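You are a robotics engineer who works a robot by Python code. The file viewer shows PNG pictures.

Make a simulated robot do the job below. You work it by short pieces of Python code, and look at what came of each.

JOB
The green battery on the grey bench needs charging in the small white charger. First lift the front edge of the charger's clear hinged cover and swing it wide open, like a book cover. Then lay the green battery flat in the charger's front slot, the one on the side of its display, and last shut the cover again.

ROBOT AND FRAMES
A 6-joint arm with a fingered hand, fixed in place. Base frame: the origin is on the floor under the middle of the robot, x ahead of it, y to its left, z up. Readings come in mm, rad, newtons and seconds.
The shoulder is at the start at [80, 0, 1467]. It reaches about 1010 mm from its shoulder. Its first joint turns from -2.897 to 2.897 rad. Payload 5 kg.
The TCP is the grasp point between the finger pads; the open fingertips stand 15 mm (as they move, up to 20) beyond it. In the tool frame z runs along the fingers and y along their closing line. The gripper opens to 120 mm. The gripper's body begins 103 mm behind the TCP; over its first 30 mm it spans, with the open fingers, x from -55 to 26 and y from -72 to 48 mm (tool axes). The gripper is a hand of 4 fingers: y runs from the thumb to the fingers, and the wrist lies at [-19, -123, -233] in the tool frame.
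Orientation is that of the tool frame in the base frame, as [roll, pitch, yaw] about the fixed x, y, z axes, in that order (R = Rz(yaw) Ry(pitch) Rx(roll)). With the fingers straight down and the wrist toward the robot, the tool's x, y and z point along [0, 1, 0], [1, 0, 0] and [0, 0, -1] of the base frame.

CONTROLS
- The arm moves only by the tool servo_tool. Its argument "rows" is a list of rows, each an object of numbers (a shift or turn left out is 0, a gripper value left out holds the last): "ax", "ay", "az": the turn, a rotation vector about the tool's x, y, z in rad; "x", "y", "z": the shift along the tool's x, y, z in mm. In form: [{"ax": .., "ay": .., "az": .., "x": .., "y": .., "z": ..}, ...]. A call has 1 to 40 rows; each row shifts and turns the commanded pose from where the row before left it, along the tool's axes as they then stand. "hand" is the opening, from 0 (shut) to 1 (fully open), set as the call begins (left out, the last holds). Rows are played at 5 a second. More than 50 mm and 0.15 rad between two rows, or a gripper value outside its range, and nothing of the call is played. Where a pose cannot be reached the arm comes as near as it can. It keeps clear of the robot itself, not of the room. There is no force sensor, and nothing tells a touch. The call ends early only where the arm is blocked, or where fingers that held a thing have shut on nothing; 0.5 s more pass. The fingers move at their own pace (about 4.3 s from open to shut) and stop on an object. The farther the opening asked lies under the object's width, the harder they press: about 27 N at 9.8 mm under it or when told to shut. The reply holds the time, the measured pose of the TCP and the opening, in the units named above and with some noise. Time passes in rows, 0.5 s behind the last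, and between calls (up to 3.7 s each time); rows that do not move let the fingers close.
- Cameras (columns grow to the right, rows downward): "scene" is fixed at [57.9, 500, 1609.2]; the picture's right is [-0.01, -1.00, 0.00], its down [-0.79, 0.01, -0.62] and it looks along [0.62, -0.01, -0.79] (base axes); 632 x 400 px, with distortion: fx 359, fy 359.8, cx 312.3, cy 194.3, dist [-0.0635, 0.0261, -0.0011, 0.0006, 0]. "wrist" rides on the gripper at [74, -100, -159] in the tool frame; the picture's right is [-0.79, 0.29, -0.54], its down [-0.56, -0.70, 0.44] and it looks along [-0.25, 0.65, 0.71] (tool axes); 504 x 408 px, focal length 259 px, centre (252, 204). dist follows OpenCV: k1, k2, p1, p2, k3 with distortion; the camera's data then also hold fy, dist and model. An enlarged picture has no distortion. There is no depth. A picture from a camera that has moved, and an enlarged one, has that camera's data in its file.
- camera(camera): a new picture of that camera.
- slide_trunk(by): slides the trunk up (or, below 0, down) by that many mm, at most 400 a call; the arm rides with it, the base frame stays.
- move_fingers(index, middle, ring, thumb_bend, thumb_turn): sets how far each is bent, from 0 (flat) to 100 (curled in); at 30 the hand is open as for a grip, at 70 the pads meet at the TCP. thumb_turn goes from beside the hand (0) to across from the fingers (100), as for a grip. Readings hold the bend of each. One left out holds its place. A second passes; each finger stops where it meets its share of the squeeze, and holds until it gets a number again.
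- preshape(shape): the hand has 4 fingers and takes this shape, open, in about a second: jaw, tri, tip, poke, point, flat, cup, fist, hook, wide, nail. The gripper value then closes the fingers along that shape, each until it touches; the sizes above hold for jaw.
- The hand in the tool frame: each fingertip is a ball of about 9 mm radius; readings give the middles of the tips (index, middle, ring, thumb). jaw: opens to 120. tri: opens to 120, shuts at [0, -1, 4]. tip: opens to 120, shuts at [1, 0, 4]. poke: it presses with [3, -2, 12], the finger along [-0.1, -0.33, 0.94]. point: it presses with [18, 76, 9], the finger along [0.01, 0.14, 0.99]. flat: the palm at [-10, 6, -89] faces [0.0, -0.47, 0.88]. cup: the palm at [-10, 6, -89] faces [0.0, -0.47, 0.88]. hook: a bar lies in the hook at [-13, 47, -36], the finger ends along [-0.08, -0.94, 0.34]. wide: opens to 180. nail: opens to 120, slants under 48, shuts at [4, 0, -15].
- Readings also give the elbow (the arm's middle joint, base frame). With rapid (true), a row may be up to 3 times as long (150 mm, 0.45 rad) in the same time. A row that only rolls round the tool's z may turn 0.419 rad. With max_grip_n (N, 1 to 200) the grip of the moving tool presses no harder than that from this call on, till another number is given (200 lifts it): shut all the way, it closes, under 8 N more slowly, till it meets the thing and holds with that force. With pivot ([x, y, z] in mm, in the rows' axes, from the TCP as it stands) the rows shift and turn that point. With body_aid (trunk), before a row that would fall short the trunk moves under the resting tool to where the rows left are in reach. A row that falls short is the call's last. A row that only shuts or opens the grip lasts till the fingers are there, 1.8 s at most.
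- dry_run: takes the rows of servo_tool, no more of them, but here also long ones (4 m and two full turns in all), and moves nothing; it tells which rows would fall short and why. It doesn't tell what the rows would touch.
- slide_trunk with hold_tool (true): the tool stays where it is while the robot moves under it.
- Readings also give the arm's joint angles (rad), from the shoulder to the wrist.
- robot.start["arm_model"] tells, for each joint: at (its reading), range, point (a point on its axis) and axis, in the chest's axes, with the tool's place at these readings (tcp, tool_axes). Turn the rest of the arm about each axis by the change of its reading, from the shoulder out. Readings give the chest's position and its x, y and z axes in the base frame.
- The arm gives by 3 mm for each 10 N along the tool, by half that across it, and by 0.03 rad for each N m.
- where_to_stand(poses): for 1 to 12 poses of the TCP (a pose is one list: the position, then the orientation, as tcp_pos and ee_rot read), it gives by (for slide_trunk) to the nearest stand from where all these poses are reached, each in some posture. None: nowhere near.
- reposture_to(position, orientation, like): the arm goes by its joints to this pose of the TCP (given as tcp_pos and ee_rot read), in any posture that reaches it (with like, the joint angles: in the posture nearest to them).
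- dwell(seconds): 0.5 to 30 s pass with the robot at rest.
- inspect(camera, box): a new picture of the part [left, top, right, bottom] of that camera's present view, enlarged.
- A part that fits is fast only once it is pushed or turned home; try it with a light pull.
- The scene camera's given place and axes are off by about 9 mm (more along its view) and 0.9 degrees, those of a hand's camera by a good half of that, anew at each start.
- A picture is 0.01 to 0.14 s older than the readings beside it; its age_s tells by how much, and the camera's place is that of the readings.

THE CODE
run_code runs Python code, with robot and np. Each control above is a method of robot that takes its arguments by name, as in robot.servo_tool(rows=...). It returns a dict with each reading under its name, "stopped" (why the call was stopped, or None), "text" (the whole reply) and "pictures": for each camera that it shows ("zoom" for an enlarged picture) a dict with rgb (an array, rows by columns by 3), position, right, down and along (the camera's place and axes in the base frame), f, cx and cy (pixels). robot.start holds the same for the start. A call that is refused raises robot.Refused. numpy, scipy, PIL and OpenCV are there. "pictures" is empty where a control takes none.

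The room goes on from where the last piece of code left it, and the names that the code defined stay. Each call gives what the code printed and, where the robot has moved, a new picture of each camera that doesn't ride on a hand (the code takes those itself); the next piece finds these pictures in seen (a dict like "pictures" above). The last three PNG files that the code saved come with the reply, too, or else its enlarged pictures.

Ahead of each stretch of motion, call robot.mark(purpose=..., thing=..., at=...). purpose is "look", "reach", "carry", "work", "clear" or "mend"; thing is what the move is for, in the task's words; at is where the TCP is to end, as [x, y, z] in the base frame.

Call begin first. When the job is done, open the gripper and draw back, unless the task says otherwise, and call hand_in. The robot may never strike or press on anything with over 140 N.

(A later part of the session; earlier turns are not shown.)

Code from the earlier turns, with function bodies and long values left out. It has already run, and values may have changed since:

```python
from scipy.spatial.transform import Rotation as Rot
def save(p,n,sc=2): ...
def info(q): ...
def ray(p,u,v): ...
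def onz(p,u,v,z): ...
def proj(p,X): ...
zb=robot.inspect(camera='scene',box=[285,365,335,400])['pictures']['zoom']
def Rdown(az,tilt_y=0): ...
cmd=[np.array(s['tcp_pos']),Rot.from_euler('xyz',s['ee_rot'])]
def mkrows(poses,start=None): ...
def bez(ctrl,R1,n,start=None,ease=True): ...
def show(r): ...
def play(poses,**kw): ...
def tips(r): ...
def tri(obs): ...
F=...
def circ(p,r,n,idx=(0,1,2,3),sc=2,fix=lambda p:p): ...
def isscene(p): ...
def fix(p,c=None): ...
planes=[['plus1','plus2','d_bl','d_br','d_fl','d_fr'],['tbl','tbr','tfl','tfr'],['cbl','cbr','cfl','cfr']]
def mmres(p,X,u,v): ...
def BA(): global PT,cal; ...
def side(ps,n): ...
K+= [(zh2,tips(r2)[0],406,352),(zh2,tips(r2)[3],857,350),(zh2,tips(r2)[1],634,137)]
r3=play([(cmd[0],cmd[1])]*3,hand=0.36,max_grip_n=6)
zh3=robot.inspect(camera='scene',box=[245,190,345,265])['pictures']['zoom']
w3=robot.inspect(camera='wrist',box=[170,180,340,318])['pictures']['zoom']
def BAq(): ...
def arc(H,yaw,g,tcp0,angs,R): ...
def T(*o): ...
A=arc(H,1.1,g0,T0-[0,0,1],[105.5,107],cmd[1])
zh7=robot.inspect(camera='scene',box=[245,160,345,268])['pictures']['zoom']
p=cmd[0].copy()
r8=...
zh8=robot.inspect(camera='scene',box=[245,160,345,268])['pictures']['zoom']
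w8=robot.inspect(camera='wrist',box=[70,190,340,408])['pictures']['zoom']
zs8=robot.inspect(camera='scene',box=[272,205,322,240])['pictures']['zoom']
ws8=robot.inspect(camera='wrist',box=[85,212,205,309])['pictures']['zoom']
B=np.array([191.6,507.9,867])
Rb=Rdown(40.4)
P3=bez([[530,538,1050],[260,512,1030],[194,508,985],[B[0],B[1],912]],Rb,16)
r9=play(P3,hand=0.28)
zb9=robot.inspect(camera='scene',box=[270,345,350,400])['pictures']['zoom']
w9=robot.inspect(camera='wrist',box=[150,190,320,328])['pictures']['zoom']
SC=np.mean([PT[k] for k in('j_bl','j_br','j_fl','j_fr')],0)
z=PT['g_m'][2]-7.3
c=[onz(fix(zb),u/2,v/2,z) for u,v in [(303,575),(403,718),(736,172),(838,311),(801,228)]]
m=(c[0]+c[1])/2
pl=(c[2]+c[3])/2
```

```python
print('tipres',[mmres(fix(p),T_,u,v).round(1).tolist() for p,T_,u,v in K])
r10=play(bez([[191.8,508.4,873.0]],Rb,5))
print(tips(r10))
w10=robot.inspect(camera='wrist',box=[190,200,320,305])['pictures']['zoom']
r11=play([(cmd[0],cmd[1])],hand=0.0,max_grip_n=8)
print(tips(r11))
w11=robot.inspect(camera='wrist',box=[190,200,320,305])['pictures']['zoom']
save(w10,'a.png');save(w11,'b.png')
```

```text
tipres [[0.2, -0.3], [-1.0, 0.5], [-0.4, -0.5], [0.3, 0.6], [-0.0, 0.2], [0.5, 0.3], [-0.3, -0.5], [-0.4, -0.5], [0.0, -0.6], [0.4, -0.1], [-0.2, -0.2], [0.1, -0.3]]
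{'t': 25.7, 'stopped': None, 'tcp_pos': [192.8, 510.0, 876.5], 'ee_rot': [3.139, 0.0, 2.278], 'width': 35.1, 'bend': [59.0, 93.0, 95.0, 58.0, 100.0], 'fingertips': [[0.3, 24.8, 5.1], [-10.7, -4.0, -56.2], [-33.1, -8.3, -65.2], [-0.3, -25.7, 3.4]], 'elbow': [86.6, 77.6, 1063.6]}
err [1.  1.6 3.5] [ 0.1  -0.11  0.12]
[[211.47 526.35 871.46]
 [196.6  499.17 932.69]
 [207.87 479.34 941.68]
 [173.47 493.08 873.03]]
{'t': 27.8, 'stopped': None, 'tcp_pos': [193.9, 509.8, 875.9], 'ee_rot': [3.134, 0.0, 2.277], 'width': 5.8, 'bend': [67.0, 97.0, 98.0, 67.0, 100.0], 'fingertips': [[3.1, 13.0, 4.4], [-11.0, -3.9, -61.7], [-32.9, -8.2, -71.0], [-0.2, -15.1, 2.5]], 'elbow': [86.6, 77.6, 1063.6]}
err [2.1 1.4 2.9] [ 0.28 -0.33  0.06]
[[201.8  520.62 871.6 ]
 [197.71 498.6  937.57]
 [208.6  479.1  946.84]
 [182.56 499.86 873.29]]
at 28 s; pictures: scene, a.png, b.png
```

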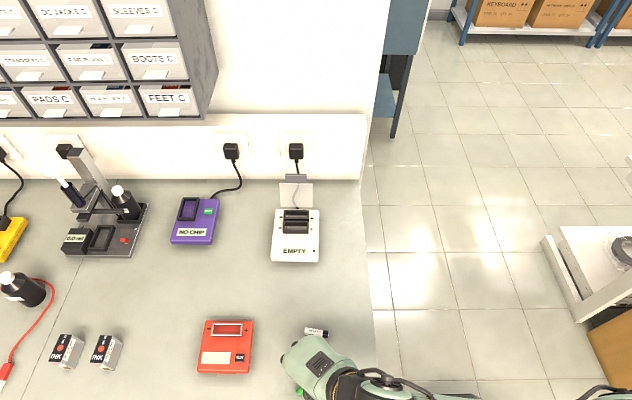

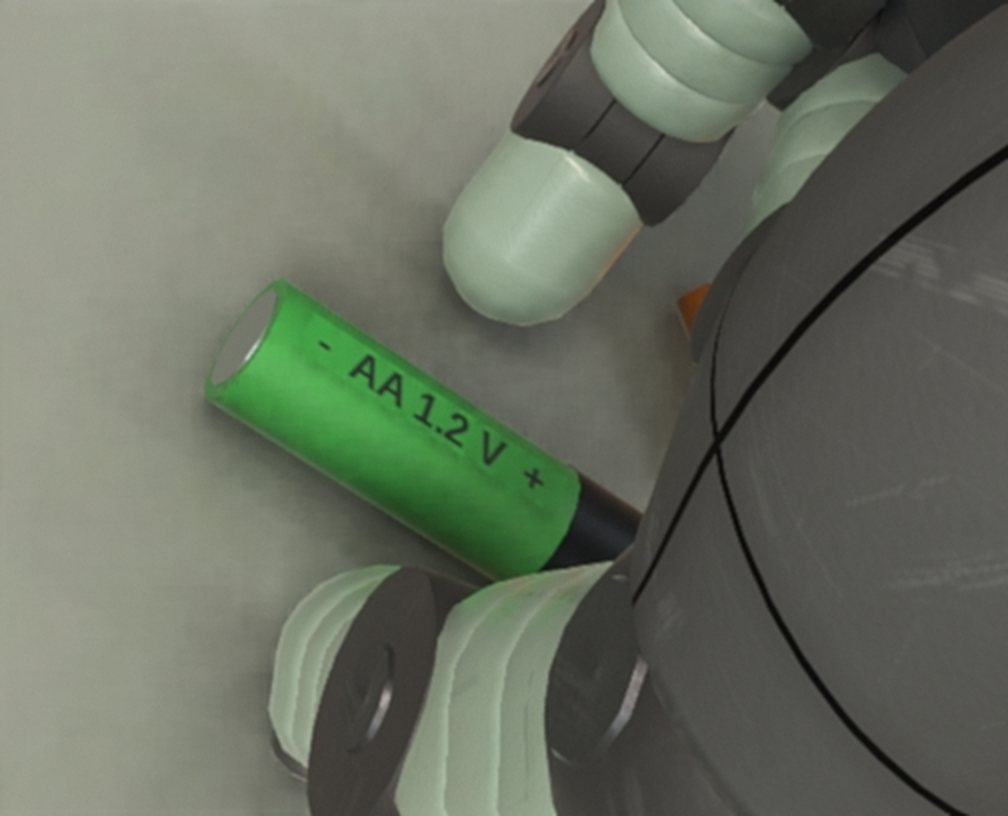

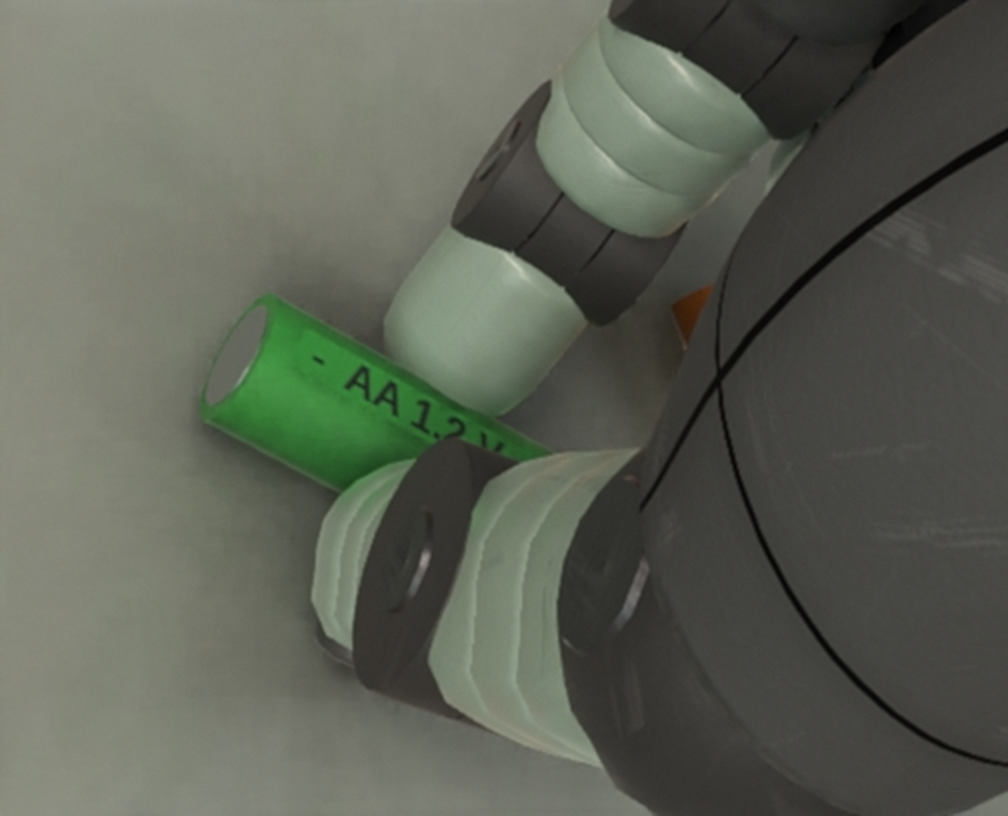

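```python
robot.mark(purpose='carry',thing='green battery',at=[529.3,539.1,916])
p=cmd[0].copy()
r12=play([(p+[0,0,dz],cmd[1]) for dz in (5,12,20)])
print(tips(r12))
w12=robot.inspect(camera='wrist',box=[190,200,320,305])['pictures']['zoom']
zb12=robot.inspect(camera='scene',box=[280,368,330,400])['pictures']['zoom']
save(w12,'a.png');save(zb12,'b.png')
```

```text
{'t': 28.9, 'stopped': None, 'tcp_pos': [192.4, 509.7, 892.6], 'ee_rot': [3.139, 0.002, 2.278], 'width': 0.9, 'bend': [69.0, 94.0, 96.0, 68.0, 100.0], 'fingertips': [[3.7, 8.4, 5.2], [-11.2, -4.3, -58.0], [-33.7, -7.6, -67.6], [-0.2, -11.1, 2.7]], 'elbow': [87.5, 77.9, 1062.3]}
err [ 0.6  1.3 -0.4] [ 0.01 -0.19  0.12]
[[196.4  517.97 887.41]
 [196.22 498.38 950.61]
 [208.3  479.13 960.25]
 [184.1  502.34 889.87]]
at 29 s; pictures: scene, a.png, b.png
```

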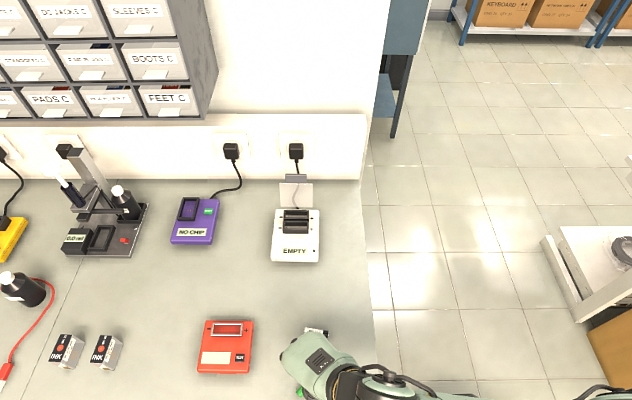

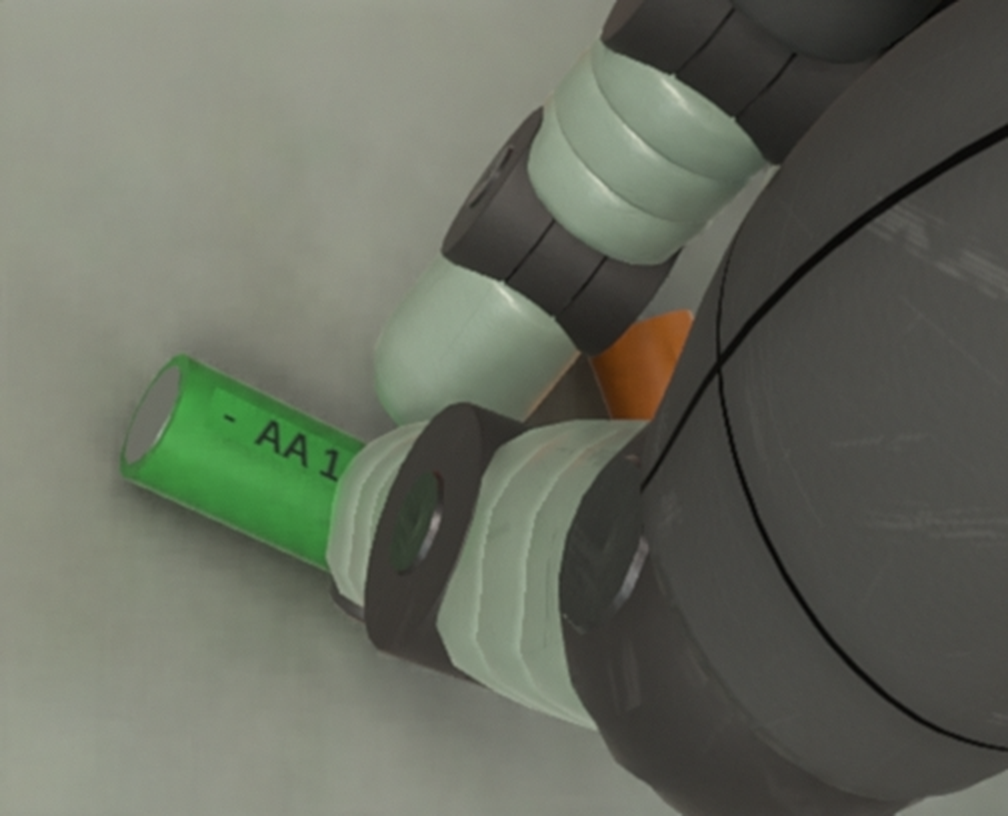

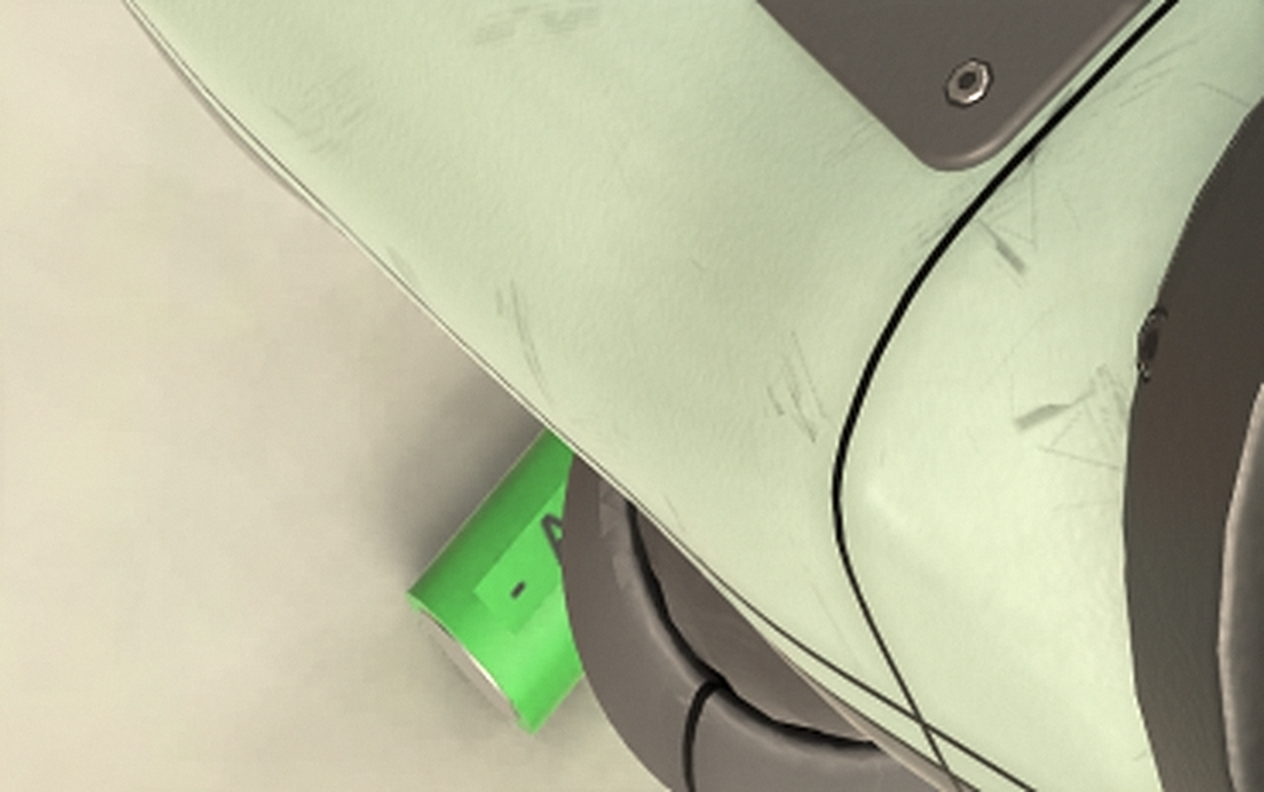

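```python
print('minus mark',T((zb12,518,590),(w12,230,418)),'end',T((zb12,469,665),(w12,152,414)))
z=866.5
e1=onz(fix(zb12),408/2,597/2,z);e2=onz(fix(zb12),547/2,431/2,z);e3=onz(fix(zb12),530/2,734/2,z)
print(e1,e2,(e1+e3)/2,np.degrees(np.arctan2(*(e2-e1)[[1,0]])))
for a,b in (((184,355),(362,440)),((124,476),(328,570))):
    u=onz(fix(w12),a[0]/2,a[1]/2,z);v=onz(fix(w12),b[0]/2,b[1]/2,z);print(np.degrees(np.arctan2(*(v-u)[[1,0]])))
print('w10',T((zb,402,586),(w10,324,345)),T((zb,636,360),(w10,534,479)))
circ(w3,r3,'a.png',idx=(0,3),fix=fix);circ(w8,r8,'b.png',idx=(0,3),fix=fix);circ(w12,r12,'c.png',idx=(0,3),fix=fix)
def totool(r,X): return Rot.from_euler('xyz',r['ee_rot']).inv().apply(np.array(X)-np.array(r['tcp_pos']))
print('DIP hub',totool(r3,T((zh3,389,450),(w3,618,62))[0]),'nail',totool(r3,T((zh3,498,474),(w3,545,255))[0]),'thumb IP',totool(r3,T((zh3,898,447),(w3,372,808))[0]))
```

```text
minus mark (array([176.78, 520.99, 877.26]), [0.0, 0.0]) end (array([172.8 , 524.9 , 870.25]), [0.0, 0.0])
[178.06 529.89 866.5 ] [189.67 519.31 866.5 ] [173.39 525.02 866.5 ] -42.36391280123255
-42.07125146749126
-42.62312330500628
w10 (array([179.12, 522.31, 873.64]), [0.2, 0.2]) (array([196.42, 502.71, 873.17]), [0.2, 0.2])
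a.png 0 [594.85 204.59] 66.5
a.png 3 [457.94 615.35] 92.0
b.png 0 [719.09 107.45] 37.8
b.png 3 [604.88 442.4 ] 55.0
c.png 0 [442.58 359.32] 87.9
c.png 3 [425.71 536.84] 104.5
DIP hub [  9.35  49.61 -20.74] nail [ 2.52 28.39 -1.9 ] thumb IP [ 10.96 -57.86 -26.44]
at 29 s; pictures: a.png, b.png, c.png
```

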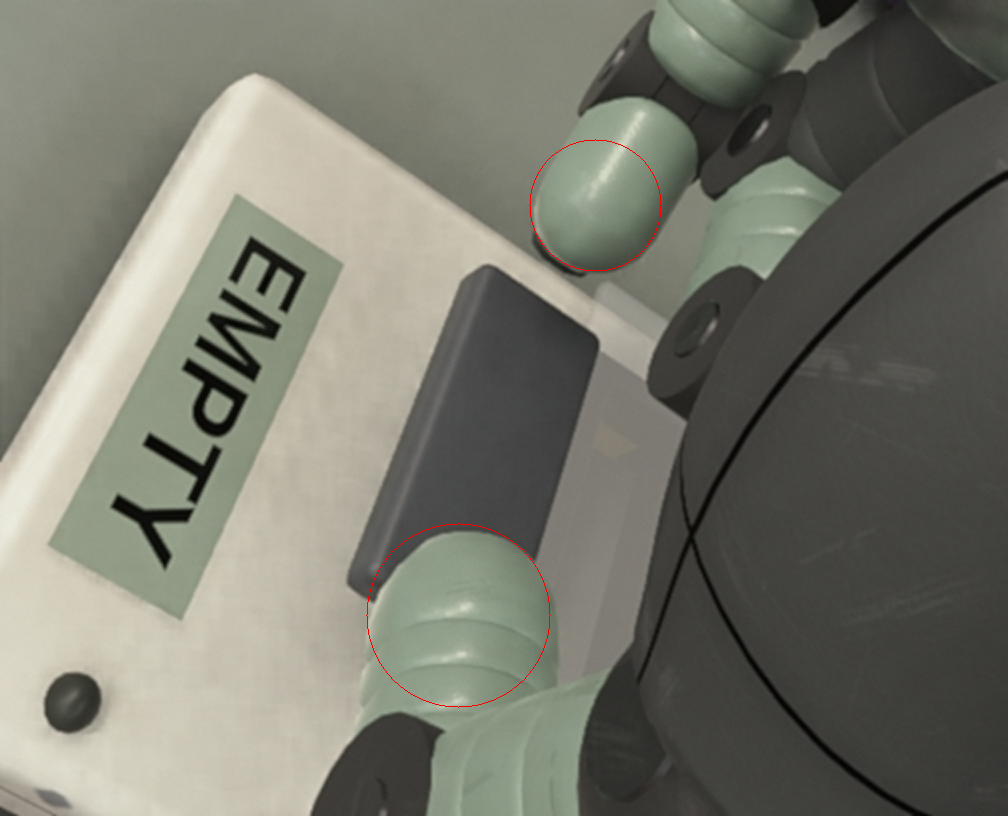

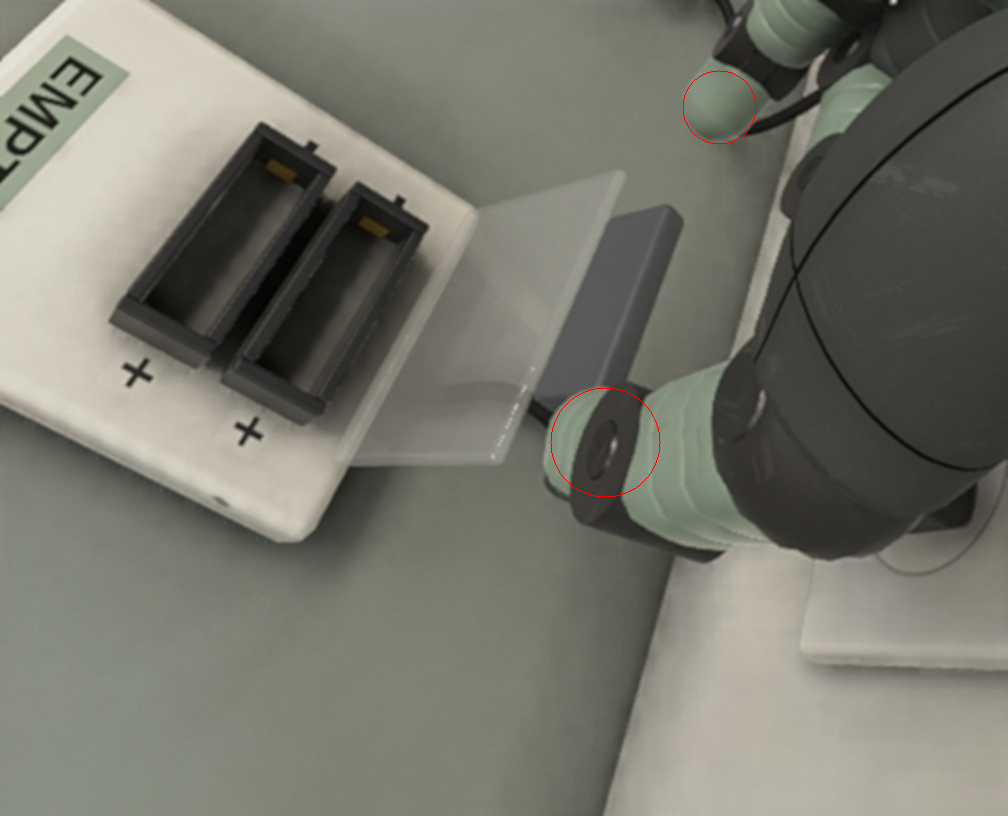

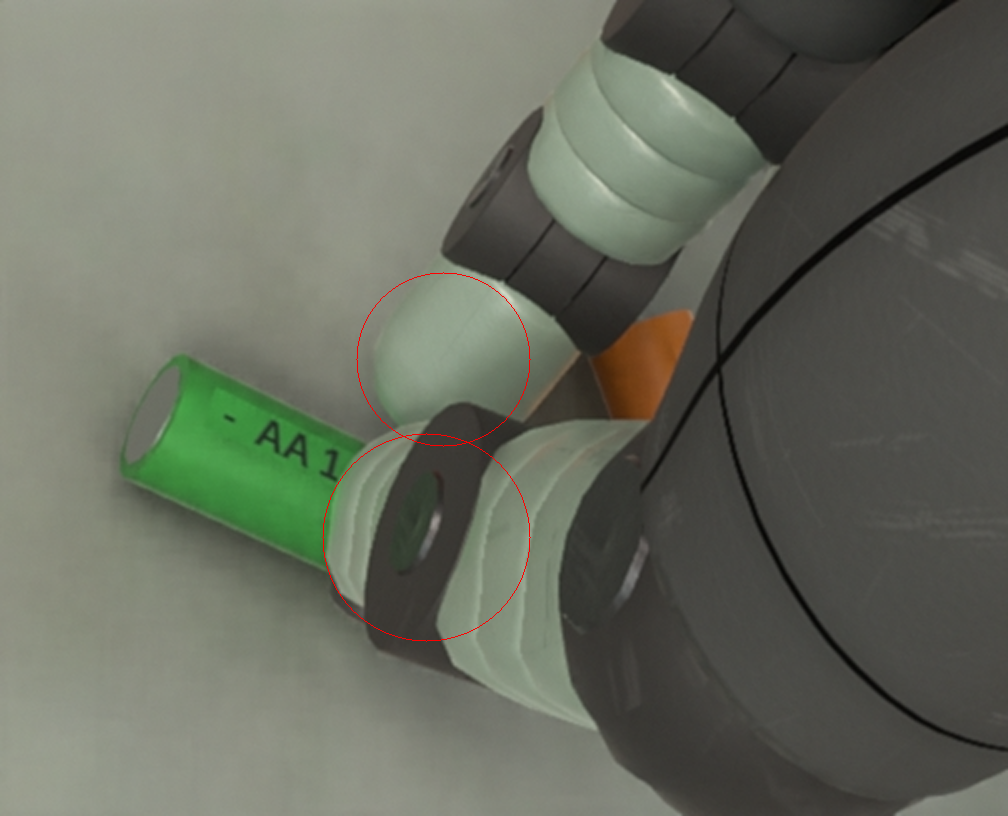

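```python
Rb=Rdown(47.6)
robot.mark(purpose='mend',thing='green battery',at=[194,505.5,855])
r=robot.preshape(shape='nail');show(r)
Pa=bez([[193.9,505.3,886]],Rb,12)
Pb=bez([[193.9,505.3,859.5]],Rb,6,start=Pa[-1])
r13=play(Pa+Pb,hand=0.205)
print(tips(r13))
w13=robot.inspect(camera='wrist',box=[190,190,330,303])['pictures']['zoom']
zb13=robot.inspect(camera='scene',box=[280,368,330,400])['pictures']['zoom']
save(w13,'a.png');save(zb13,'b.png')
```

```text
{'t': 29.8, 'stopped': None, 'tcp_pos': [192.4, 509.9, 892.9], 'ee_rot': [3.139, 0.002, 2.278], 'width': 110.7, 'bend': [34.0, 93.0, 95.0, 34.0, 98.0], 'fingertips': [[-0.2, 60.1, 6.4], [-11.6, -4.2, -54.9], [-32.4, -7.1, -65.3], [-0.2, -68.7, 2.9]], 'elbow': [87.5, 77.9, 1062.3]}
{'t': 34.0, 'stopped': None, 'tcp_pos': [193.6, 504.1, 859.6], 'ee_rot': [-3.136, 0.0, 2.398], 'width': 24.7, 'bend': [72.0, 93.0, 95.0, 48.0, 100.0], 'fingertips': [[4.4, 20.8, -14.8], [-11.8, -3.3, -55.6], [-32.4, -7.1, -65.3], [3.1, -23.2, -16.8]], 'elbow': [90.9, 62.4, 1061.5]}
err [-0.3 -1.2  0.1] [-0.24  0.22 -0.2 ]
[[204.5  522.45 874.28]
 [200.26 493.91 915.22]
 [212.89 477.21 924.94]
 [175.68 489.19 876.53]]
at 34 s; pictures: scene, a.png, b.png
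```

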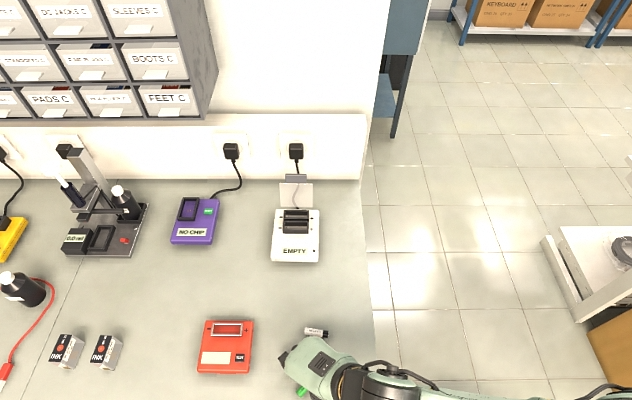

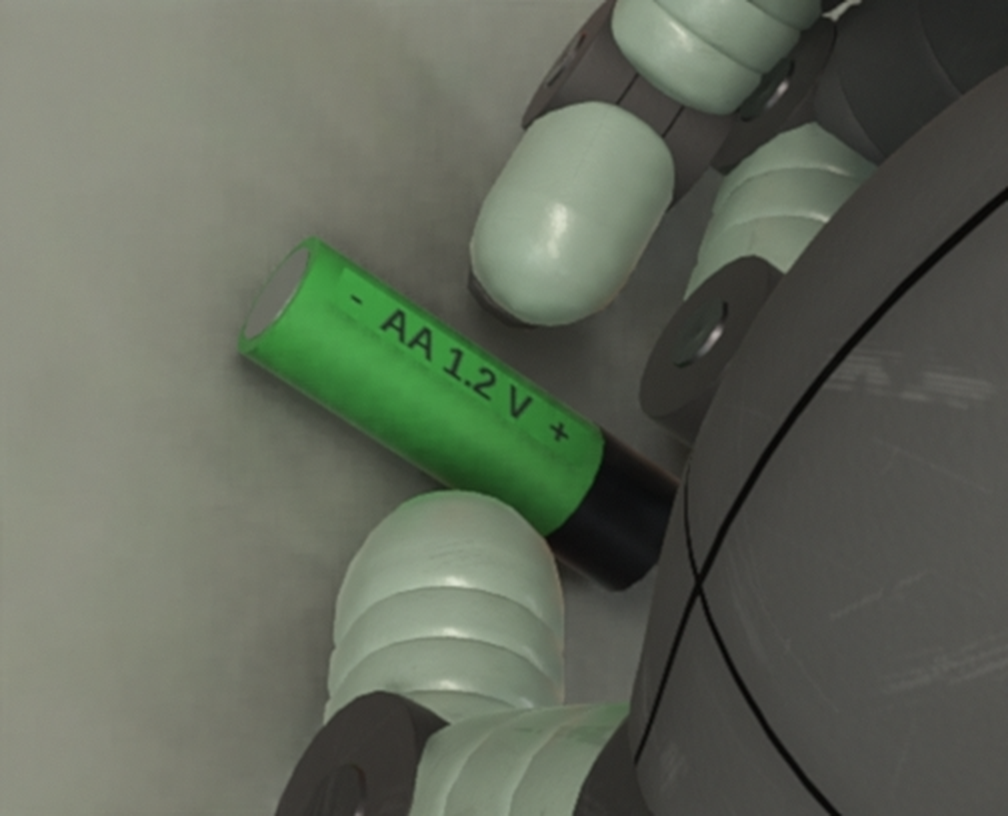

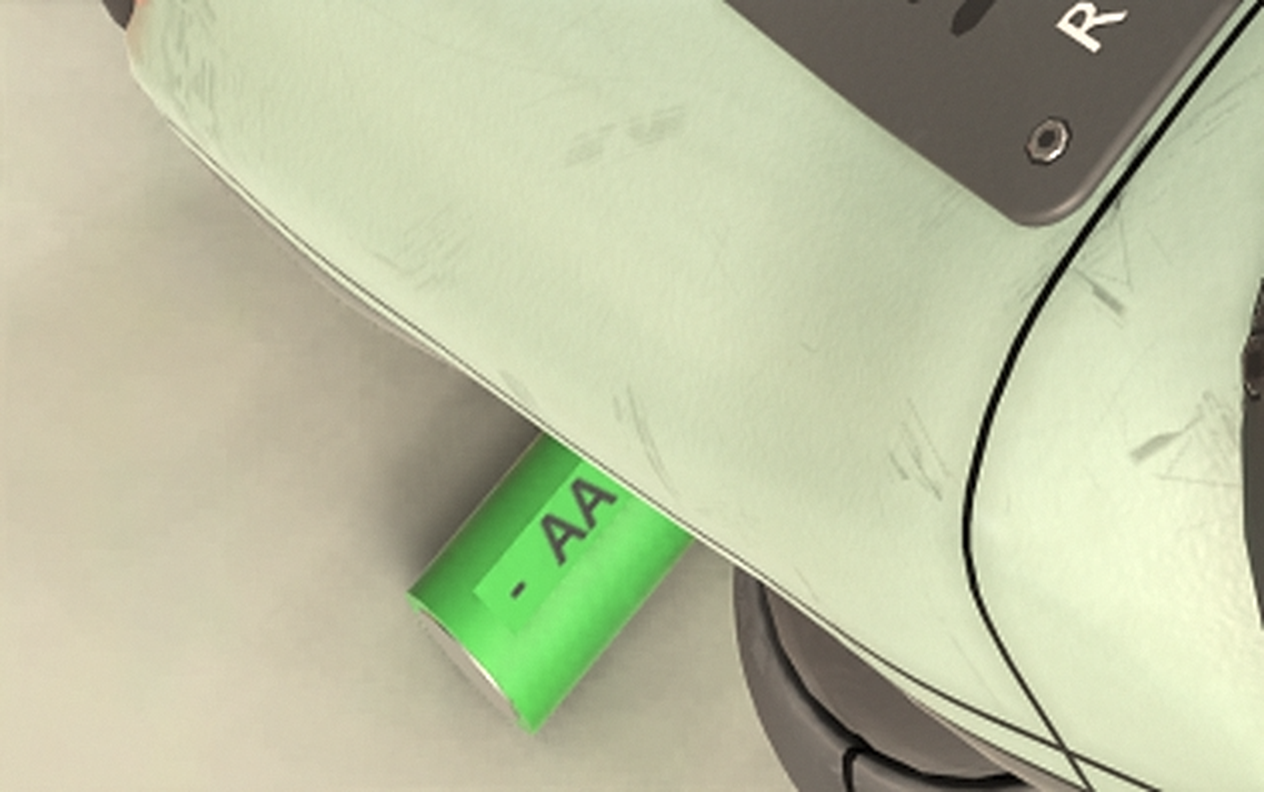

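```python
print('minus mark',T((zb13,518,590),(w13,356,300)),'end',T((zb13,469,665),(w13,278,294)))
p=cmd[0].copy()
Rb2=Rb*Rot.from_euler('x',-1.2,degrees=True)
print(Rb2.apply([0,-22,0]))
r14=play([(p+[0.8,1.2,-4],Rb2),(p+[1.3,2,-8.3],Rb2)])
print(tips(r14))
r15=play([(cmd[0],cmd[1])],hand=0.0,max_grip_n=5)
print(tips(r15))
w15=robot.inspect(camera='wrist',box=[190,190,330,303])['pictures']['zoom']
zb15=robot.inspect(camera='scene',box=[280,368,330,400])['pictures']['zoom']
save(w15,'a.png');save(zb15,'b.png')
```

```text
minus mark (array([177.27, 520.55, 875.67]), [0.6, 0.6]) end (array([173.31, 524.38, 868.86]), [0.6, 0.6])
[-14.83 -16.24  -0.46]
{'t': 34.7, 'stopped': None, 'tcp_pos': [195.0, 508.1, 853.8], 'ee_rot': [3.121, 0.001, 2.397], 'width': 25.1, 'bend': [72.0, 93.0, 95.0, 48.0, 100.0], 'fingertips': [[4.4, 20.8, -14.8], [-11.8, -3.3, -55.6], [-32.4, -7.1, -65.3], [2.4, -22.4, -17.2]], 'elbow': [88.5, 61.4, 1062.7]}
err [-0.2  0.8  2.6] [-0.05 -0.03 -0.26]
[[205.64 526.16 869.02]
 [200.62 496.87 909.33]
 [213.06 479.98 918.97]
 [177.81 493.01 870.53]]
{'t': 36.4, 'stopped': None, 'tcp_pos': [195.0, 507.6, 853.5], 'ee_rot': [3.12, 0.002, 2.399], 'width': 9.4, 'bend': [74.0, 97.0, 99.0, 48.0, 100.0], 'fingertips': [[5.3, 12.1, -14.3], [-10.2, -4.0, -63.1], [-33.4, -8.0, -71.6], [3.2, -15.7, -17.2]], 'elbow': [88.5, 61.4, 1062.7]}
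err [-0.2  0.3  2.3] [-0.05 -0.11 -0.15]
[[199.05 519.89 868.05]
 [198.8  496.84 916.52]
 [213.05 478.08 924.98]
 [181.75 497.95 870.35]]
at 36 s; pictures: scene, a.png, b.png
```

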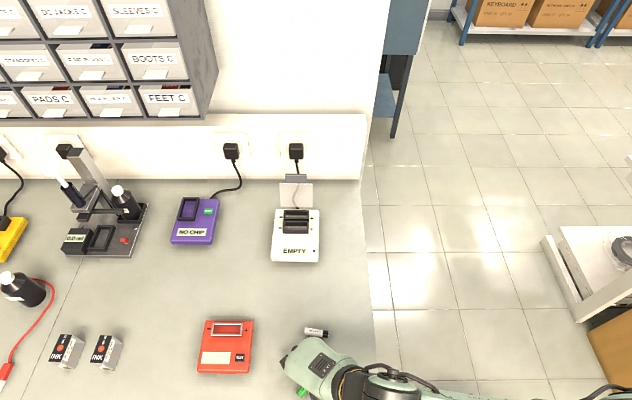

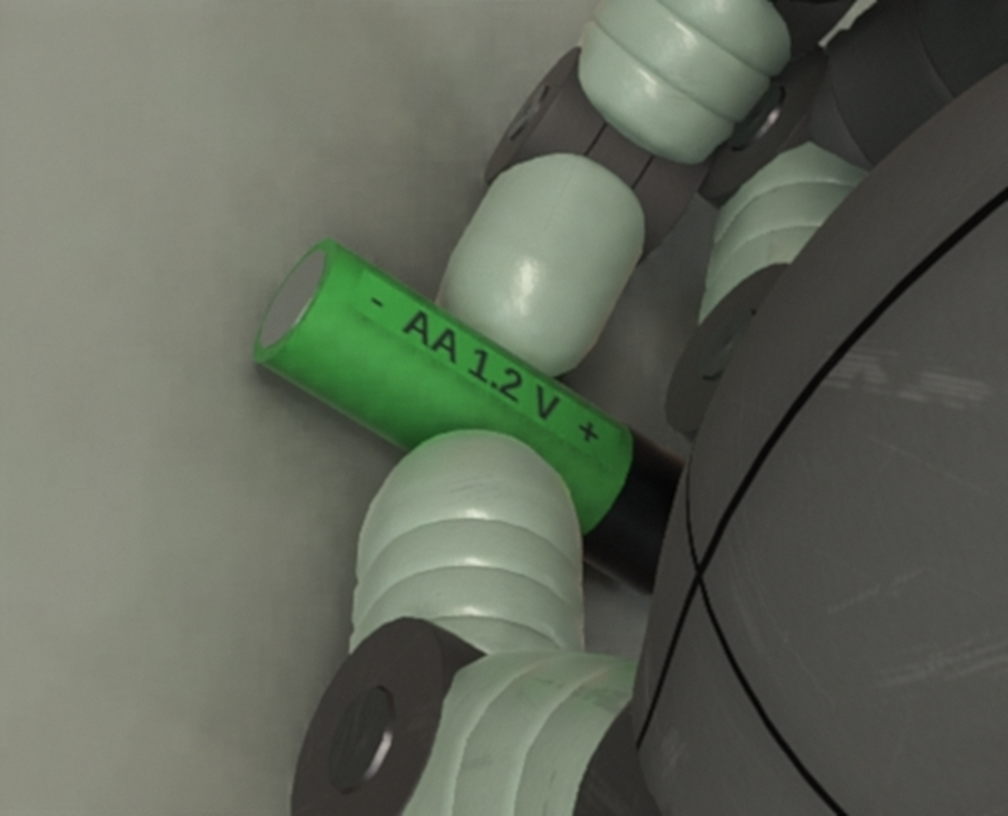

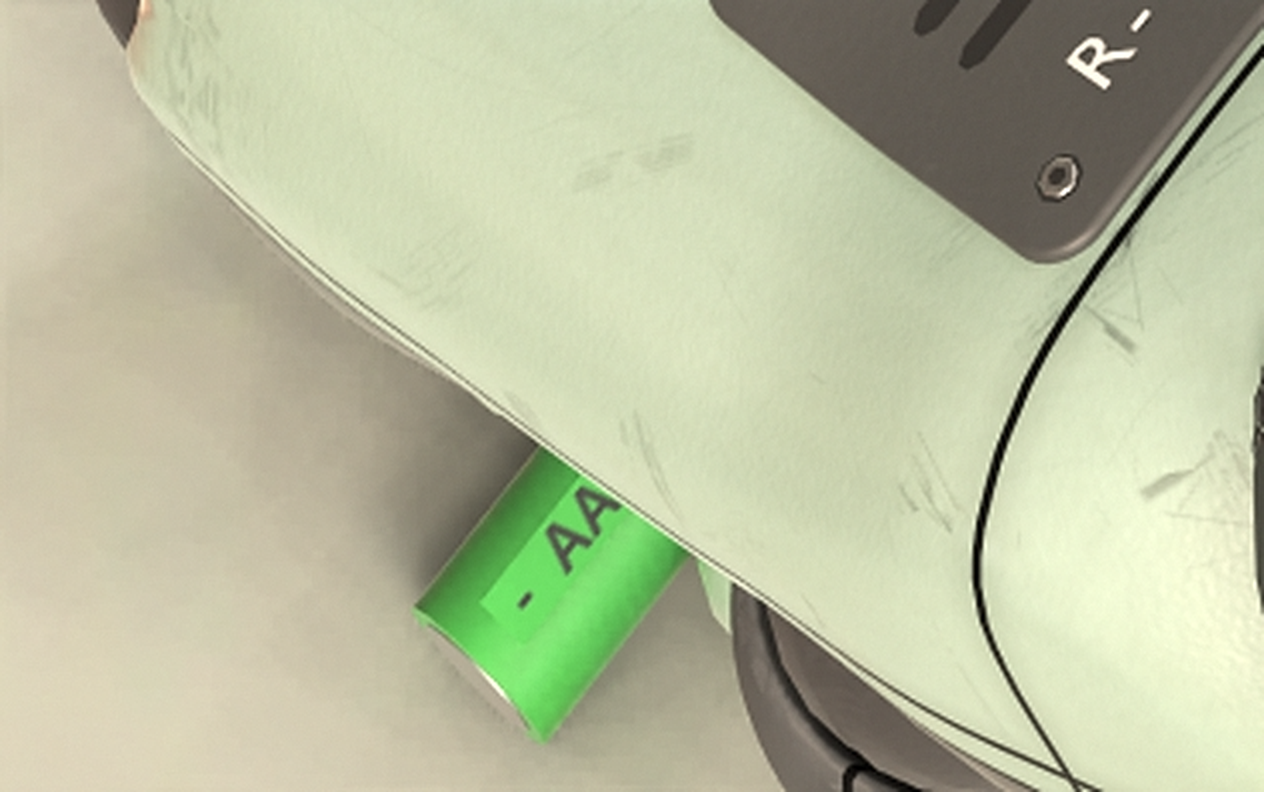

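```python
robot.mark(purpose='carry',thing='green battery',at=[532,535,898])
p=cmd[0].copy()
r16=play([(p+[0,0,dz],cmd[1]) for dz in (7,15,23,31)])
print(tips(r16))
w16=robot.inspect(camera='wrist',box=[190,190,330,303])['pictures']['zoom']
zb16=robot.inspect(camera='scene',box=[280,362,330,394])['pictures']['zoom']
save(w16,'a.png');save(zb16,'b.png')
```

```text
{'t': 37.7, 'stopped': None, 'tcp_pos': [193.6, 507.8, 883.2], 'ee_rot': [3.12, 0.002, 2.399], 'width': 9.0, 'bend': [74.0, 99.0, 100.0, 48.0, 100.0], 'fingertips': [[5.3, 12.1, -14.3], [-11.4, -3.3, -67.6], [-33.8, -5.4, -75.7], [3.2, -15.7, -17.2]], 'elbow': [85.2, 67.4, 1063.0]}
err [-1.6  0.5  1. ] [-0.05 -0.11 -0.15]
[[197.65 520.09 897.75]
 [198.68 496.68 950.74]
 [213.63 479.87 958.83]
 [180.35 498.15 900.05]]
at 38 s; pictures: scene, a.png, b.png
```

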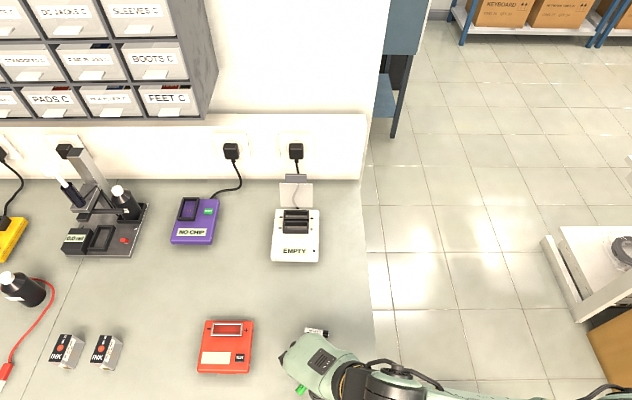

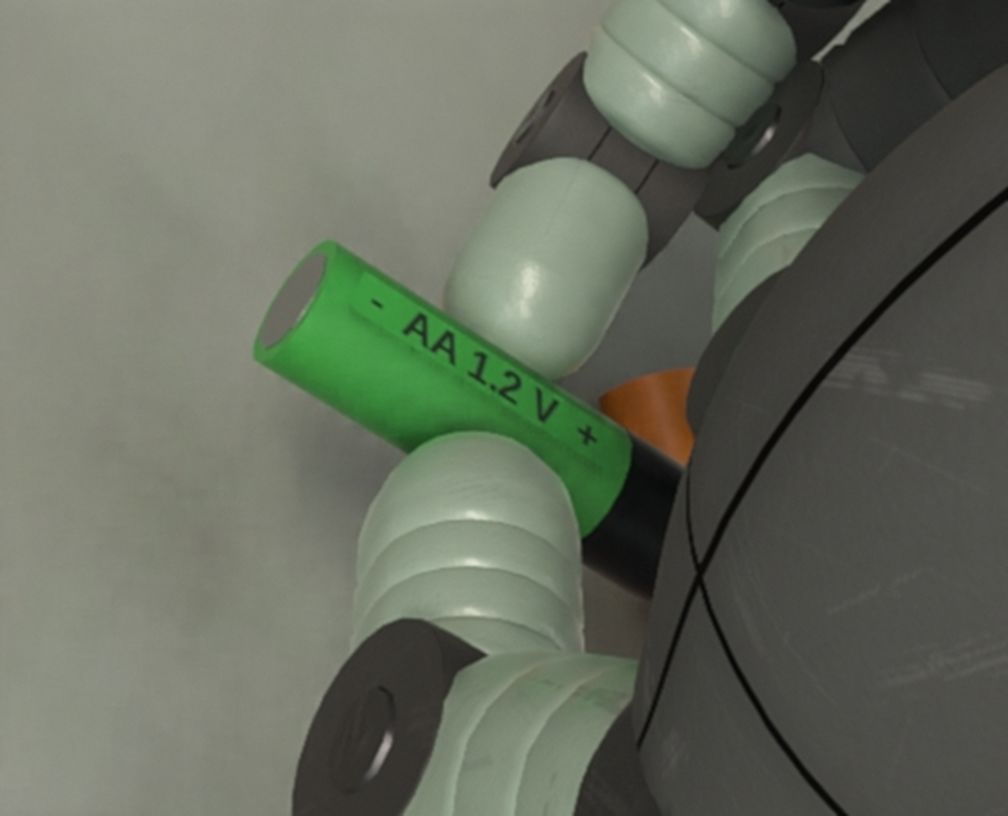

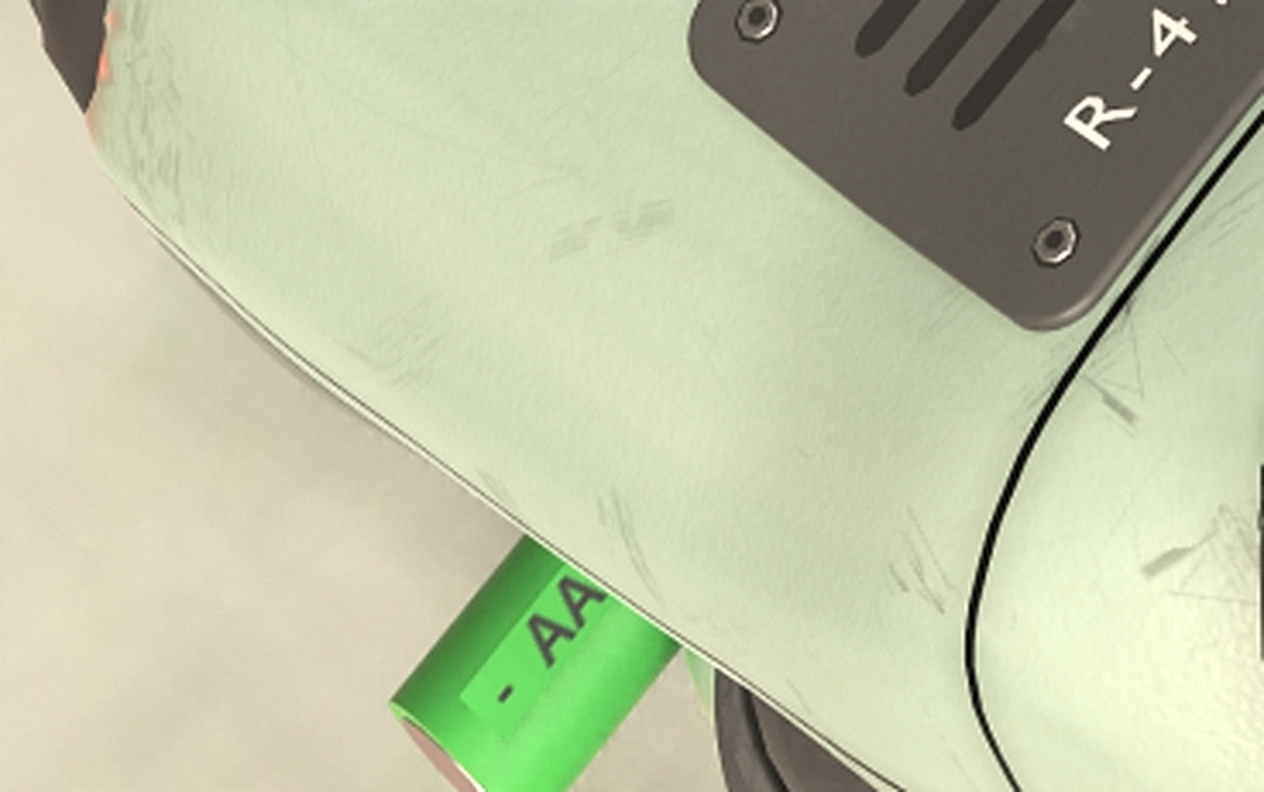

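```python
for r_,zz,ww,a,b in ((r15,zb15,w15,(525,600),(377,301)),(r16,zb16,w16,(506,694),(377,303))):
    X,e=T((zz,*a),(ww,*b));print(X,e,totool(r_,X))
X,e=T((zb15,479,676),(w15,292,300));print('end',X,e,totool(r15,X))
z=X[2]
e1=onz(fix(zb15),414/2,610/2,z);e2=onz(fix(zb15),540/2,447/2,z);print(np.degrees(np.arctan2(*(e2-e1)[[1,0]])))
e1=onz(fix(zb15),544/2,742/2,z);e2=onz(fix(zb15),688/2,548/2,z);print(np.degrees(np.arctan2(*(e2-e1)[[1,0]])))
for a,b,zz in (((330,239),(630,426),z),((377,301),(589,433),z+7)):
    u=onz(fix(w15),a[0]/2,a[1]/2,zz);v=onz(fix(w15),b[0]/2,b[1]/2,zz);print(np.degrees(np.arctan2(*(v-u)[[1,0]])),np.linalg.norm(v-u))
print(np.linalg.norm(PT['g_m']-PT['g_p']),np.linalg.norm(onz(fix(zb),201,293,874)-onz(fix(zb),318,180,874)))
w16b=robot.inspect(camera='wrist',box=[200,110,400,272])['pictures']['zoom']
zb16b=robot.inspect(camera='scene',box=[262,335,342,398])['pictures']['zoom']
save(w16b,'a.png');save(zb16b,'b.png')
```

```text
[176.67 519.69 875.98] [0.9, 0.9] [ 21.63  -3.   -22.59]
[175.47 520.89 903.94] [0.3, 0.3] [ 22.17  -2.17 -20.83]
end [172.74 523.35 868.54] [0.9, 0.9] [ 27.02  -3.12 -15.16]
-40.05606581810093
-39.45351323066275
-40.191978092660136 38.269243578006154
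-40.45217449430708 25.498473710391597
25.831010880964733 26.133792270602026
at 38 s; pictures: a.png, b.png
```

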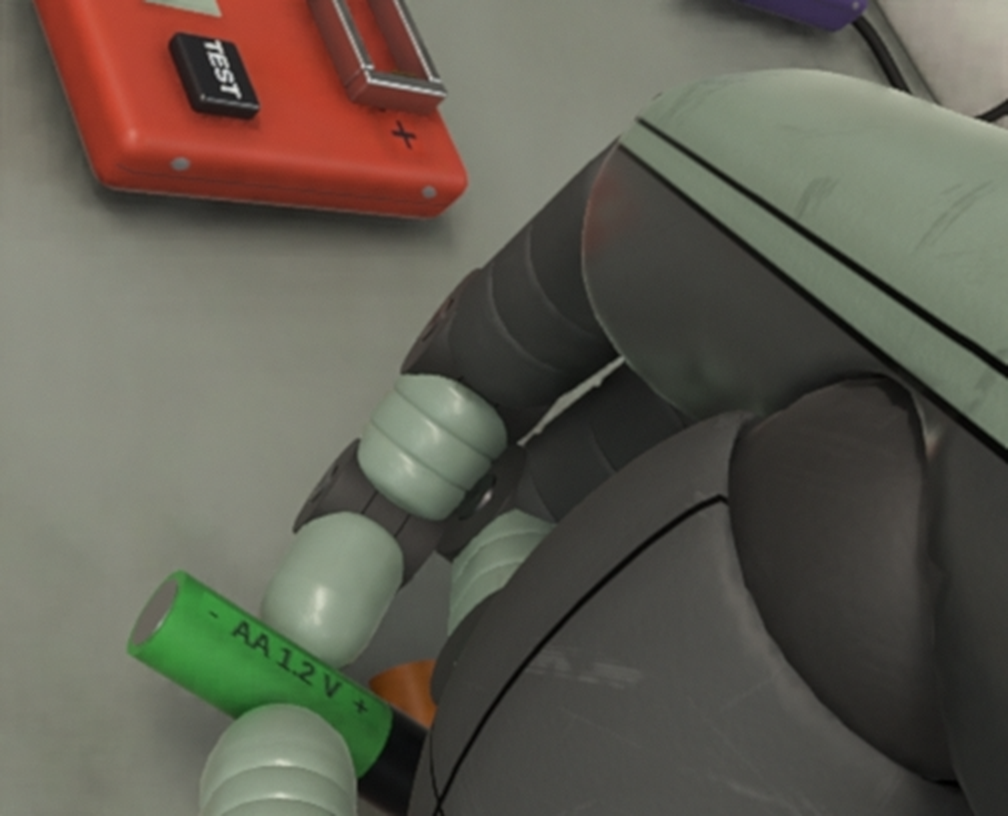

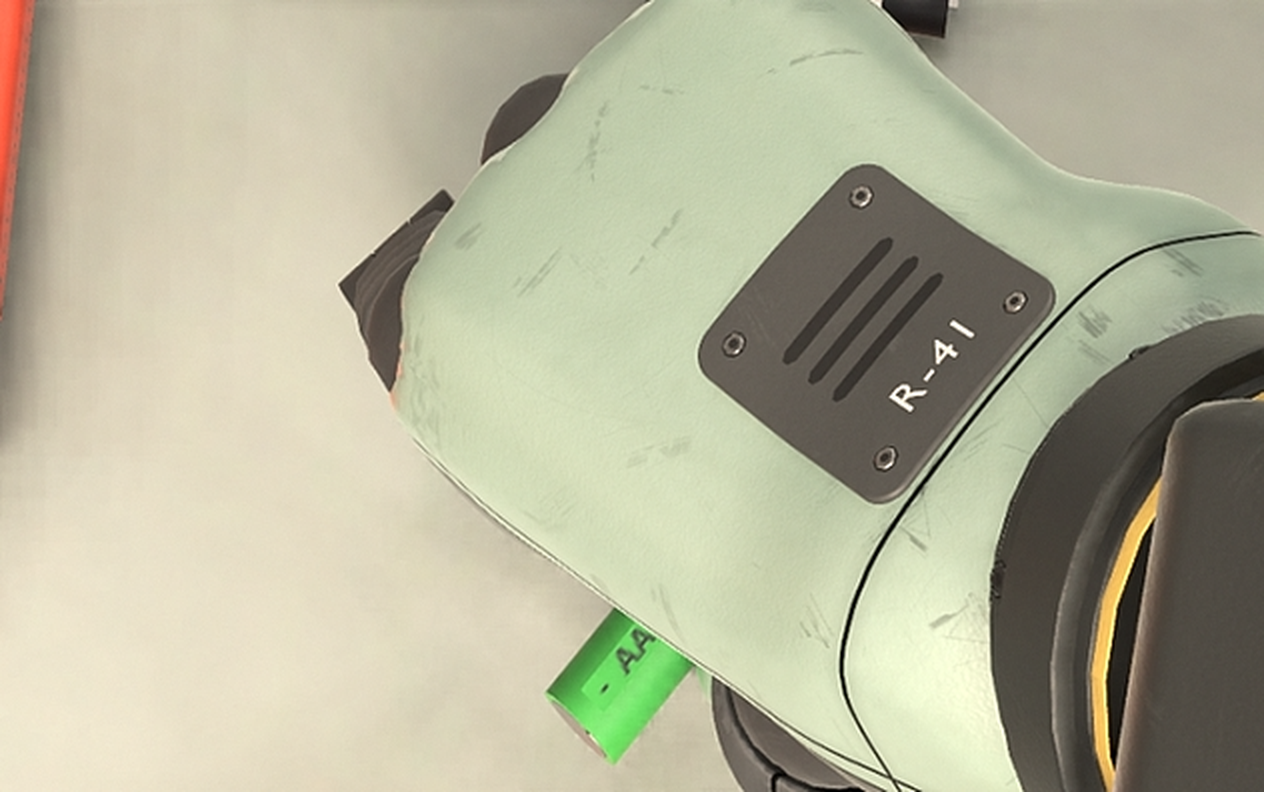

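```python
def toolray(r,p,u,v):
    o,d=ray(fix(p),u/2,v/2);R=Rot.from_euler('xyz',r['ee_rot']).inv();return totool(r,o),R.apply(d)
def tplane(r,p,u,v,ax,val):
    o,d=toolray(r,p,u,v);return o+d*(val-o[ax])/d[ax]
for x in(12,15,18):print('PIP',tplane(r16,w16b,436,322,0,x),'DIP',tplane(r16,w16b,323,487,0,x),'thIP',tplane(r16,w16,363,738,0,x))
for z in(-30,-40):print('outer',tplane(r16,zb16b,340,287,2,z),tplane(r16,zb16b,443,190,2,z))
for z in(-12.5,-13.5,-15):print('end',tplane(r16,w16,292,301,2,z),tplane(r16,w16,377,303,2,z-7.3),tplane(r16,w16,587,435,2,z-7.3))
R15=Rot.from_euler('xyz',r15['ee_rot'])
axT=R15.inv().apply([np.cos(np.radians(-40.2)),np.sin(np.radians(-40.2)),0]);endT=tplane(r16,w16,292,301,2,-13.5)
cT=endT+25*axT;print(axT,cT)
def place_R(tilt): return Rot.from_euler('z',-0.85,degrees=True)*Rot.from_euler('y',-tilt,degrees=True)*Rot.from_euler('z',-90+40.2,degrees=True)*R15
Hc=np.array([582.5,540,904]);nc=np.array([-np.cos(np.radians(15)),0,np.sin(np.radians(15))])
for tilt in(0,8,12,16):
    Rp=place_R(tilt);tcp=np.array([*SC[:2],910])-Rp.apply(cT)
    pip=tcp+Rp.apply([5,56,-36]);th=tcp+Rp.apply([3,-42,-26])
    print(tilt,tcp,Rp.apply(axT),'pip clear',(pip-Hc)@nc-11,'thumb IP',th)
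```

```text
PIP [ 12.    55.59 -37.02] DIP [ 12.    31.33 -17.5 ] thIP [ 12.   -42.75 -28.32]
PIP [ 15.    47.73 -43.16] DIP [ 15.    24.7  -24.62] thIP [ 15.   -45.63 -34.9 ]
PIP [ 18.    39.88 -49.29] DIP [ 18.    18.07 -31.75] thIP [ 18.   -48.52 -41.47]
outer [ 11.85  63.47 -30.  ] [ -8.48  61.93 -30.  ]
outer [ 13.04  61.36 -40.  ] [ -7.    59.84 -40.  ]
end [ 27.03  -1.7  -12.5 ] [ 21.52  -1.54 -19.8 ] [ -3.92  -0.77 -19.8 ]
end [ 27.33  -2.37 -13.5 ] [ 21.88  -2.25 -20.8 ] [ -3.38  -1.48 -20.8 ]
end [ 27.79  -3.38 -15.  ] [ 22.42  -3.31 -22.3 ] [ -2.57  -2.55 -22.3 ]
[-1.    0.04  0.  ] [  2.35  -1.35 -13.43]
0 [530.83 536.63 896.61] [-0.01 -1.    0.  ] pip clear -6.898152879351736 thumb IP [488.52 542.05 921.69]
8 [532.68 536.6  896.95] [-0.01 -1.   -0.  ] pip clear -1.1741735304689414 thumb IP [487.29 542.07 915.89]
12 [533.58 536.59 897.22] [-0.01 -1.   -0.  ] pip clear 2.009893612859919 thumb IP [486.98 542.07 912.94]
16 [534.46 536.58 897.55] [-0.01 -1.   -0.  ] pip clear 5.388336647006618 thumb IP [486.88 542.07 909.98]
at 38 s; pictures: none, as the robot has not moved
```

```python
Rp=place_R(14);Tp=np.array([*SC[:2],913])-Rp.apply(cT);print(Tp)
P4=bez([[205,508,950],[470,534,965],Tp+[-1,0,14]],Rp,15)
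d=robot.dry_run(rows=mkrows(P4+[(Tp,Rp)]))['text'];print(d)
assert d.startswith('every row')
robot.mark(purpose='carry',thing='green battery',at=Tp.tolist())
r17=play(P4)
w17=robot.inspect(camera='wrist',box=[170,185,330,314])['pictures']['zoom']
w17b=robot.camera(camera='wrist')['pictures']['wrist']
zs17=robot.inspect(camera='scene',box=[255,170,335,250])['pictures']['zoom']
save(w17,'a.png');save(w17b,'b.png');save(zs17,'c.png')
```

```text
[534.02 536.58 900.38]
every row is in reach
fingertips at the last pose, as now bent (base frame): [[543.0, 541.0, 919.0], [514.0, 526.0, 965.0], [507.0, 504.0, 973.0], [515.0, 541.0, 913.0]]
{'t': 41.1, 'stopped': None, 'tcp_pos': [533.9, 536.0, 915.5], 'ee_rot': [2.872, -0.006, 1.512], 'width': 9.0, 'bend': [74.0, 99.0, 100.0, 48.0, 100.0], 'fingertips': [[5.3, 12.1, -14.3], [-11.4, -3.3, -67.6], [-33.8, -5.4, -75.7], [3.2, -15.7, -17.2]], 'elbow': [194.4, 224.2, 1146.2]}
err [ 0.88 -0.58  1.12] [-0.13 -0.21 -0.21]
at 41 s; pictures: scene, a.png, b.png, c.png
```

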